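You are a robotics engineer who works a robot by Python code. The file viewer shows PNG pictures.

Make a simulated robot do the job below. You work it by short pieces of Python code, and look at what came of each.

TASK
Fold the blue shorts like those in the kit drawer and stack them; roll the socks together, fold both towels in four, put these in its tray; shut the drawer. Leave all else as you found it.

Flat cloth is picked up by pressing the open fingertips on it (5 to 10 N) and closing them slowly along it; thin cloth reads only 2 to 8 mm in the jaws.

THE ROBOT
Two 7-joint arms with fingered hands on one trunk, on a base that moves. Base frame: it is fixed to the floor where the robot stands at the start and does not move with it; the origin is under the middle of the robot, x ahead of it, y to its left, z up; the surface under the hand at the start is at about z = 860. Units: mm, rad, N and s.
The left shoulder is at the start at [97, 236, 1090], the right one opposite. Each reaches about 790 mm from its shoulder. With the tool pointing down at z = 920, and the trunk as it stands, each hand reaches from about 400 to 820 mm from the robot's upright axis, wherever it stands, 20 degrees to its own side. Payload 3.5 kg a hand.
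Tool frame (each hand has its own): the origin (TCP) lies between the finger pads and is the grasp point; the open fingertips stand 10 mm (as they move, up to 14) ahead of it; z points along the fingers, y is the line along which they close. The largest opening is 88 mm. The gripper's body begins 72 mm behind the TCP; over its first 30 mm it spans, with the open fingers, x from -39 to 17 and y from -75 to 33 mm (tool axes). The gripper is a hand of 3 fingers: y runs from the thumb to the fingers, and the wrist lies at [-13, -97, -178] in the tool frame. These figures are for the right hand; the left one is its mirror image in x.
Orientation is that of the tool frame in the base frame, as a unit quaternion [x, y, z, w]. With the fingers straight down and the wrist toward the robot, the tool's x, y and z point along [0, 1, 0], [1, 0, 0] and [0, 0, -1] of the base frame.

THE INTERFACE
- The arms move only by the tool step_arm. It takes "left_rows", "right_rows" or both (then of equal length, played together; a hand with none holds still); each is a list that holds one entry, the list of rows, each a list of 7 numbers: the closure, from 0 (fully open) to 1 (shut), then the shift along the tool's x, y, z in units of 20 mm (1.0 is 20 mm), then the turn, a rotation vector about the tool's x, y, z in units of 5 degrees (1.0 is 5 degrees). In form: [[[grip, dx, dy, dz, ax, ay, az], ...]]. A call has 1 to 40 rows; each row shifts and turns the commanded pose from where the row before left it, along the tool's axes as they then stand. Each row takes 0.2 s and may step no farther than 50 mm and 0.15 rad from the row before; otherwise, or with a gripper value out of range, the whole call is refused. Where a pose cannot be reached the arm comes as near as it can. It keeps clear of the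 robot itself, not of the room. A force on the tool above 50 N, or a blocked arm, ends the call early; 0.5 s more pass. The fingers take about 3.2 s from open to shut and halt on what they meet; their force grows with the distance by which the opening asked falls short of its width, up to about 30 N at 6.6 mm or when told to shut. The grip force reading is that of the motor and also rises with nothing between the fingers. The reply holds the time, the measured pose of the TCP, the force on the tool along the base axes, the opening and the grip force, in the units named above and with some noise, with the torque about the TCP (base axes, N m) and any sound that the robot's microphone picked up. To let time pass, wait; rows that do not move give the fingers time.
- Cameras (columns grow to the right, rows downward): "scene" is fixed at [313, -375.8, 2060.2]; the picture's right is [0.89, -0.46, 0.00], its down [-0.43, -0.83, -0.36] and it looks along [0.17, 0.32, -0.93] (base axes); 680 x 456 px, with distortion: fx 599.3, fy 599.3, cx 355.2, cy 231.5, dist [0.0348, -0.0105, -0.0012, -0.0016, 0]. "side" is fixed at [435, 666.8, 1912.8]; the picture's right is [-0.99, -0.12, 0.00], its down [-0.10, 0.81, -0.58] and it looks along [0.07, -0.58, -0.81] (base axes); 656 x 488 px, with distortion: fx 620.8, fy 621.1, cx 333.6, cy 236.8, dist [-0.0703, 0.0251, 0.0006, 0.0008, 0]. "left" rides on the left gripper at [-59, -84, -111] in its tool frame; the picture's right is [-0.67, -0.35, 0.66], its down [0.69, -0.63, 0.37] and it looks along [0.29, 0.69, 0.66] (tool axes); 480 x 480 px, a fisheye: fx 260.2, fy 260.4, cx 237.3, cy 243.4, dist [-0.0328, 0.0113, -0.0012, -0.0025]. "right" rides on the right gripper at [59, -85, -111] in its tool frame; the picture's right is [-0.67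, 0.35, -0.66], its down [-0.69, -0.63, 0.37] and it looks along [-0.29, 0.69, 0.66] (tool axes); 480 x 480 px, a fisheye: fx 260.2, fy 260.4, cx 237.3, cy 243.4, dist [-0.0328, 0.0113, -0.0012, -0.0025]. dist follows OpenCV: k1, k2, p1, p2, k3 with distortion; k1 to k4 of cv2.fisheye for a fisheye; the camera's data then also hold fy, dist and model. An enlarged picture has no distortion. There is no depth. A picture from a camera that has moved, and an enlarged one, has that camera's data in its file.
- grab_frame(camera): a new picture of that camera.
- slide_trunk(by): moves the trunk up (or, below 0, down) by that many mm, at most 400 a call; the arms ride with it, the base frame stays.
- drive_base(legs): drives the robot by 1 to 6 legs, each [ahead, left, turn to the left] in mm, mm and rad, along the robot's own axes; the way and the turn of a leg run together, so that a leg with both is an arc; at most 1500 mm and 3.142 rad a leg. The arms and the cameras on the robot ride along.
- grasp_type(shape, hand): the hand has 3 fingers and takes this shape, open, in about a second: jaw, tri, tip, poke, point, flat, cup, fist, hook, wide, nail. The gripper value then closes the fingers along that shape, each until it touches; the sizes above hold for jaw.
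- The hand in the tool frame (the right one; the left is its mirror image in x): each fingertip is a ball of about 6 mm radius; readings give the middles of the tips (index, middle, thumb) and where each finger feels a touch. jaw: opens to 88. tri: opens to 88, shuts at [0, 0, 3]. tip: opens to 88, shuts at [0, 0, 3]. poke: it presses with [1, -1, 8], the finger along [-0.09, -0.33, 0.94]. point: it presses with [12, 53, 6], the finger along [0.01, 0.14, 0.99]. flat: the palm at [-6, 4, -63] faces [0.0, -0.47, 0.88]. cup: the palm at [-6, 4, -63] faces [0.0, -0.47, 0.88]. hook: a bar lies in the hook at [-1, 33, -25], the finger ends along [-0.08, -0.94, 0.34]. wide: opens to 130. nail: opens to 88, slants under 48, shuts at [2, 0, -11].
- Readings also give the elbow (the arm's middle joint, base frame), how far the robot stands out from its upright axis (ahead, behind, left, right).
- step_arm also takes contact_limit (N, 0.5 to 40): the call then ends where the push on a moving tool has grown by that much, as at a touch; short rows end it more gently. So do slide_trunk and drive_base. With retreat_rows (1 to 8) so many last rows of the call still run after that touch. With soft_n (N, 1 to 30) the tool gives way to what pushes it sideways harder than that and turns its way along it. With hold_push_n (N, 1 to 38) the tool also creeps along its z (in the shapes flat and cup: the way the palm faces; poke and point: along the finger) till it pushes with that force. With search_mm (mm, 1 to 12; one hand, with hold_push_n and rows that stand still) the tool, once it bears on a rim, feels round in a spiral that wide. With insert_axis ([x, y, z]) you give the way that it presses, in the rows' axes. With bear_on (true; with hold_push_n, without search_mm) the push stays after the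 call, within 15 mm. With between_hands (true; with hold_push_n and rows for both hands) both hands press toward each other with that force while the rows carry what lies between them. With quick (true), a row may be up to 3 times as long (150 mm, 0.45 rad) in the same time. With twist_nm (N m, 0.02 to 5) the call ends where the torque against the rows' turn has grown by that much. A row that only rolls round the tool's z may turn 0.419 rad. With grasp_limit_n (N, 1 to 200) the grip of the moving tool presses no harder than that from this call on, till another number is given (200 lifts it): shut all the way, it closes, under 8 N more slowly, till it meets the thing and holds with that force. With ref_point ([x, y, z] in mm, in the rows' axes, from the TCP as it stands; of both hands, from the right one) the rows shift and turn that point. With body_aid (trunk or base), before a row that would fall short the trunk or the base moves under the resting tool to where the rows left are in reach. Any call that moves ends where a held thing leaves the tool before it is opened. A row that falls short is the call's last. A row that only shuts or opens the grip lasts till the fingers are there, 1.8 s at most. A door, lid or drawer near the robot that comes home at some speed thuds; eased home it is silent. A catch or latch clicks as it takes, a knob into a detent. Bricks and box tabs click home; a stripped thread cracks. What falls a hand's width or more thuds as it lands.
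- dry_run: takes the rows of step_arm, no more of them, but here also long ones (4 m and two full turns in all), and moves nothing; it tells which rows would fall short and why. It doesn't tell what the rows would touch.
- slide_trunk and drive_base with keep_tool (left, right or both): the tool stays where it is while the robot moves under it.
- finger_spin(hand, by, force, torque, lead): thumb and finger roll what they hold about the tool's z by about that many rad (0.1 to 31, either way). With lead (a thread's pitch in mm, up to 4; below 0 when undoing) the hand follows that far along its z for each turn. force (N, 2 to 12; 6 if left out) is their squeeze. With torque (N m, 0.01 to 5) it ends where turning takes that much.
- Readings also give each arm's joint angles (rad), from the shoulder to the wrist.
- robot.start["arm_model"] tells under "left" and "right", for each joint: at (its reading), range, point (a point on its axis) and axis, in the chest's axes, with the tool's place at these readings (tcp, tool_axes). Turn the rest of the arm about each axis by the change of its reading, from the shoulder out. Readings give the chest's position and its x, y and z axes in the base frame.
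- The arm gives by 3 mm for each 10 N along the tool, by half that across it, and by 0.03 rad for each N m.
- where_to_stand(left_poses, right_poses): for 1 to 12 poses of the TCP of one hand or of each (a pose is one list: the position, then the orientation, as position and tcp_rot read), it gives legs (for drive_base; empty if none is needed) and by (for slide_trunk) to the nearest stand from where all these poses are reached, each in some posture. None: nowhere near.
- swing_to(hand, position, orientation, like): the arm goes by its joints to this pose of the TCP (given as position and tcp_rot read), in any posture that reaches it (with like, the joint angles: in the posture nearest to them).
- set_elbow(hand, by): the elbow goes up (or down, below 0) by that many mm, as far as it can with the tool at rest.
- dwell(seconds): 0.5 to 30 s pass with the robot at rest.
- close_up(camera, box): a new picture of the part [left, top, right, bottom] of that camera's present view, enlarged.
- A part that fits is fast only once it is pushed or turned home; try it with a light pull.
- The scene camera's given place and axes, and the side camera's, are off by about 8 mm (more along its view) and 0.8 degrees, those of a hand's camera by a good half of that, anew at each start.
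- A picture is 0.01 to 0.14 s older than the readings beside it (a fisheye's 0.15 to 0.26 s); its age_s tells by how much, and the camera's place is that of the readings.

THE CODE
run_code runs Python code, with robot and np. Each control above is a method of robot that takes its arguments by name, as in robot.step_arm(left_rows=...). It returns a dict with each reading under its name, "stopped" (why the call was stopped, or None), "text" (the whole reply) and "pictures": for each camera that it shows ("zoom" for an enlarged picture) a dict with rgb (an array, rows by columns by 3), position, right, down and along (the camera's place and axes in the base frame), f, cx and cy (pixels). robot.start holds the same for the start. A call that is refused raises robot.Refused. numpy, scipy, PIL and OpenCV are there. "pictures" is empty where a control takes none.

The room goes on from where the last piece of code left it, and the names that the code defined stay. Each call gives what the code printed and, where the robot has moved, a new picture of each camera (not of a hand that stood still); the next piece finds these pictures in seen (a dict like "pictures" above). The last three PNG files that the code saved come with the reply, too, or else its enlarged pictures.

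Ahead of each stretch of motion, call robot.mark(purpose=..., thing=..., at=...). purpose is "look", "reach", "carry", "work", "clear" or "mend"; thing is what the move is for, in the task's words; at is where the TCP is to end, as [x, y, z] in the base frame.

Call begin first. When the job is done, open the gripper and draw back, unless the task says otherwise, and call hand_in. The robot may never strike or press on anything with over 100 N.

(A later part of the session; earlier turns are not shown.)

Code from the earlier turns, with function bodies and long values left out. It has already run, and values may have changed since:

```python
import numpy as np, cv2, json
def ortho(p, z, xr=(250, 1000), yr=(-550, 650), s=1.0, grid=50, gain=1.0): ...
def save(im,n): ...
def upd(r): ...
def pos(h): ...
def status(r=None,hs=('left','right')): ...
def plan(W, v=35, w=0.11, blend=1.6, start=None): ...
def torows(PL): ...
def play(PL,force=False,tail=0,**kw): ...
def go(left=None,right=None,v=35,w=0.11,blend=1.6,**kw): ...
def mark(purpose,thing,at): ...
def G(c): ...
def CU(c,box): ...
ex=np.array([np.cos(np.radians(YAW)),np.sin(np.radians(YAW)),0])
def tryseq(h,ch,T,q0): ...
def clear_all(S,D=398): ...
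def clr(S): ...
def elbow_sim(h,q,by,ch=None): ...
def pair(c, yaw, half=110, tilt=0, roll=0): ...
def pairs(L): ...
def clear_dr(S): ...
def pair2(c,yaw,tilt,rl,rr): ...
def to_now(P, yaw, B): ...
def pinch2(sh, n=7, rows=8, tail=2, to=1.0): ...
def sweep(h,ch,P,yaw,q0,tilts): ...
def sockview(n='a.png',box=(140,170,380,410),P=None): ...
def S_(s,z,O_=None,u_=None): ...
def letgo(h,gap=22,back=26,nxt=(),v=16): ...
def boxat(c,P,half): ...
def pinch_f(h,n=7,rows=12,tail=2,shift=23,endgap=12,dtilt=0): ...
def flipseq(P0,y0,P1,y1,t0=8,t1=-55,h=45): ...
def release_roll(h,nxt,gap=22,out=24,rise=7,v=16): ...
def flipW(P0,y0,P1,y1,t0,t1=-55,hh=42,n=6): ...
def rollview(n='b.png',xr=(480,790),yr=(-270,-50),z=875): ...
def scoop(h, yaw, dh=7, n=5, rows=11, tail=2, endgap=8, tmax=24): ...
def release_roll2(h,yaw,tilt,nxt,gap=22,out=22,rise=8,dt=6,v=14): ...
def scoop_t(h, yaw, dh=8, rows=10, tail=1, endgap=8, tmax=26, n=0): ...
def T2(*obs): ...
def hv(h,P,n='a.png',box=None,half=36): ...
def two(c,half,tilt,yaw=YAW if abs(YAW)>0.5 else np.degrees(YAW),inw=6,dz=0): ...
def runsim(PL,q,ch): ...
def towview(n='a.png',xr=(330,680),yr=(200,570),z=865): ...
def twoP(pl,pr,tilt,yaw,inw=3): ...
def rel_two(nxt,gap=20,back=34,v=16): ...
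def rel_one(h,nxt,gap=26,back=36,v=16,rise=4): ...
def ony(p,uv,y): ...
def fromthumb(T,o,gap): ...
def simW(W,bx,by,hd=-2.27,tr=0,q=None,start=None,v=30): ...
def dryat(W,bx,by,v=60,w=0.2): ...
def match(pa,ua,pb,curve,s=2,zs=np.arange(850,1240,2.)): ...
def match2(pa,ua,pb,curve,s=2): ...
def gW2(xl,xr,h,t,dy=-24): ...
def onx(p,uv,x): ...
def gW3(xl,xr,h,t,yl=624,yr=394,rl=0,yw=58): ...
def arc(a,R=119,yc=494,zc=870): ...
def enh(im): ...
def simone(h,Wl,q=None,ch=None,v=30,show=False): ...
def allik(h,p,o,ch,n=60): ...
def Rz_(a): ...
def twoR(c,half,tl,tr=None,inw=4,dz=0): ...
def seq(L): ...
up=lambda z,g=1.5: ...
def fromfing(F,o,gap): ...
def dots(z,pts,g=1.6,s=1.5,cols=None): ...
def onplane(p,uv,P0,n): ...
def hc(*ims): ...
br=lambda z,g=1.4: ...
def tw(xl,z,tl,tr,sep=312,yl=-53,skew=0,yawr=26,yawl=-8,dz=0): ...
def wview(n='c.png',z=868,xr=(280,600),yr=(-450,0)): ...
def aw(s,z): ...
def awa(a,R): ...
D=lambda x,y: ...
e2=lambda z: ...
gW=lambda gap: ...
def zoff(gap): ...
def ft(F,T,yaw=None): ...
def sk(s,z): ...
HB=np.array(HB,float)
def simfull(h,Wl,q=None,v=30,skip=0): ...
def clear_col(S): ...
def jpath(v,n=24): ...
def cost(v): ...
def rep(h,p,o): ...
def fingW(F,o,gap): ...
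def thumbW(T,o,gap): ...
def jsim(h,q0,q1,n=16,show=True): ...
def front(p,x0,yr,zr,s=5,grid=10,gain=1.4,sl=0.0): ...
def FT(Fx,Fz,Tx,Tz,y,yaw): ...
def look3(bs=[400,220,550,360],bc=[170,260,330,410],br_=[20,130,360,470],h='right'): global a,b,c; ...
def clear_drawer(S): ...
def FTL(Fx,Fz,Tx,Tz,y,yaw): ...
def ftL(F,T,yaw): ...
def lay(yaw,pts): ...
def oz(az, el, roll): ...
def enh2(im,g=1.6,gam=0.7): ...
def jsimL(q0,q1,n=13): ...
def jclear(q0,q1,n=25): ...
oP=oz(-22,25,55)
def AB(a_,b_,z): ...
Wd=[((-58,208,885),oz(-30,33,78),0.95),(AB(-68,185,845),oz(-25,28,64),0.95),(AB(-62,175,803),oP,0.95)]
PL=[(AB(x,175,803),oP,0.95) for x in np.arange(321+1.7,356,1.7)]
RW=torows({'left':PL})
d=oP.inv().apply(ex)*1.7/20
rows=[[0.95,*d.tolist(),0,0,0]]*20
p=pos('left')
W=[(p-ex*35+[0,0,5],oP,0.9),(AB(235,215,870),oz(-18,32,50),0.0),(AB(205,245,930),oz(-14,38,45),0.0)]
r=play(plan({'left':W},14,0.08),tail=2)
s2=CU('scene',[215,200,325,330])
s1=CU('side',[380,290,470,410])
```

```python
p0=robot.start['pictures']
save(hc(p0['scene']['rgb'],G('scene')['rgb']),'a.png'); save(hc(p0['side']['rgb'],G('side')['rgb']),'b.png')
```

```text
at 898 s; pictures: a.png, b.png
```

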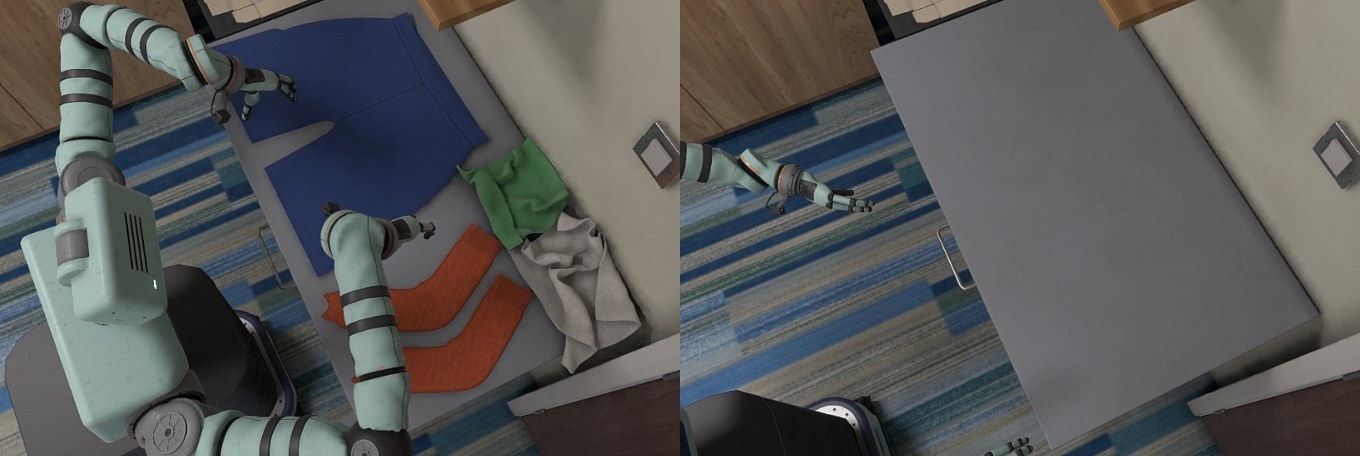

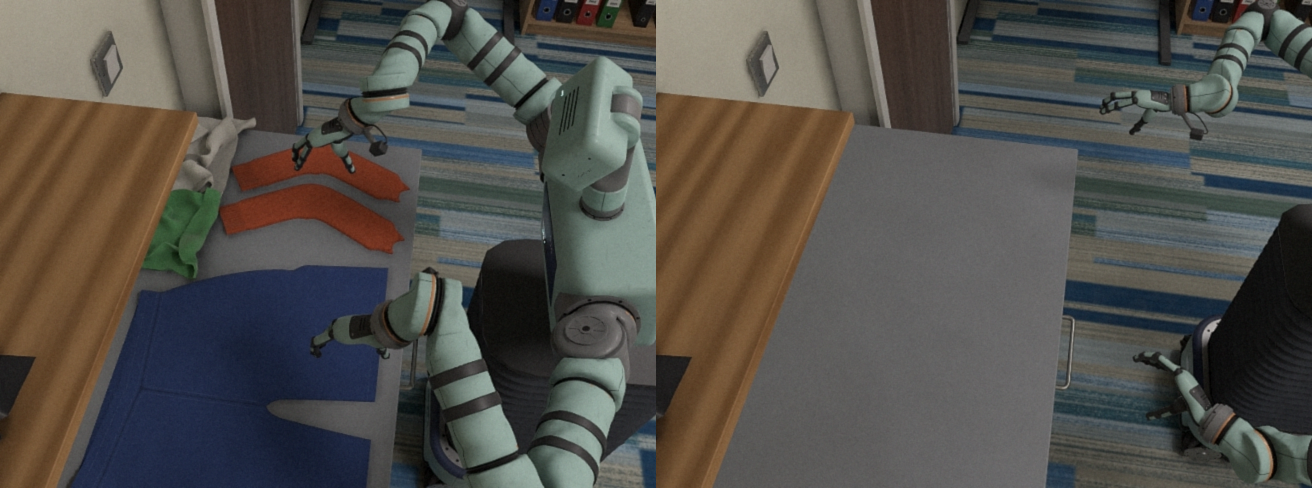

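Request:
hand_in()

```text
Handed in.
```

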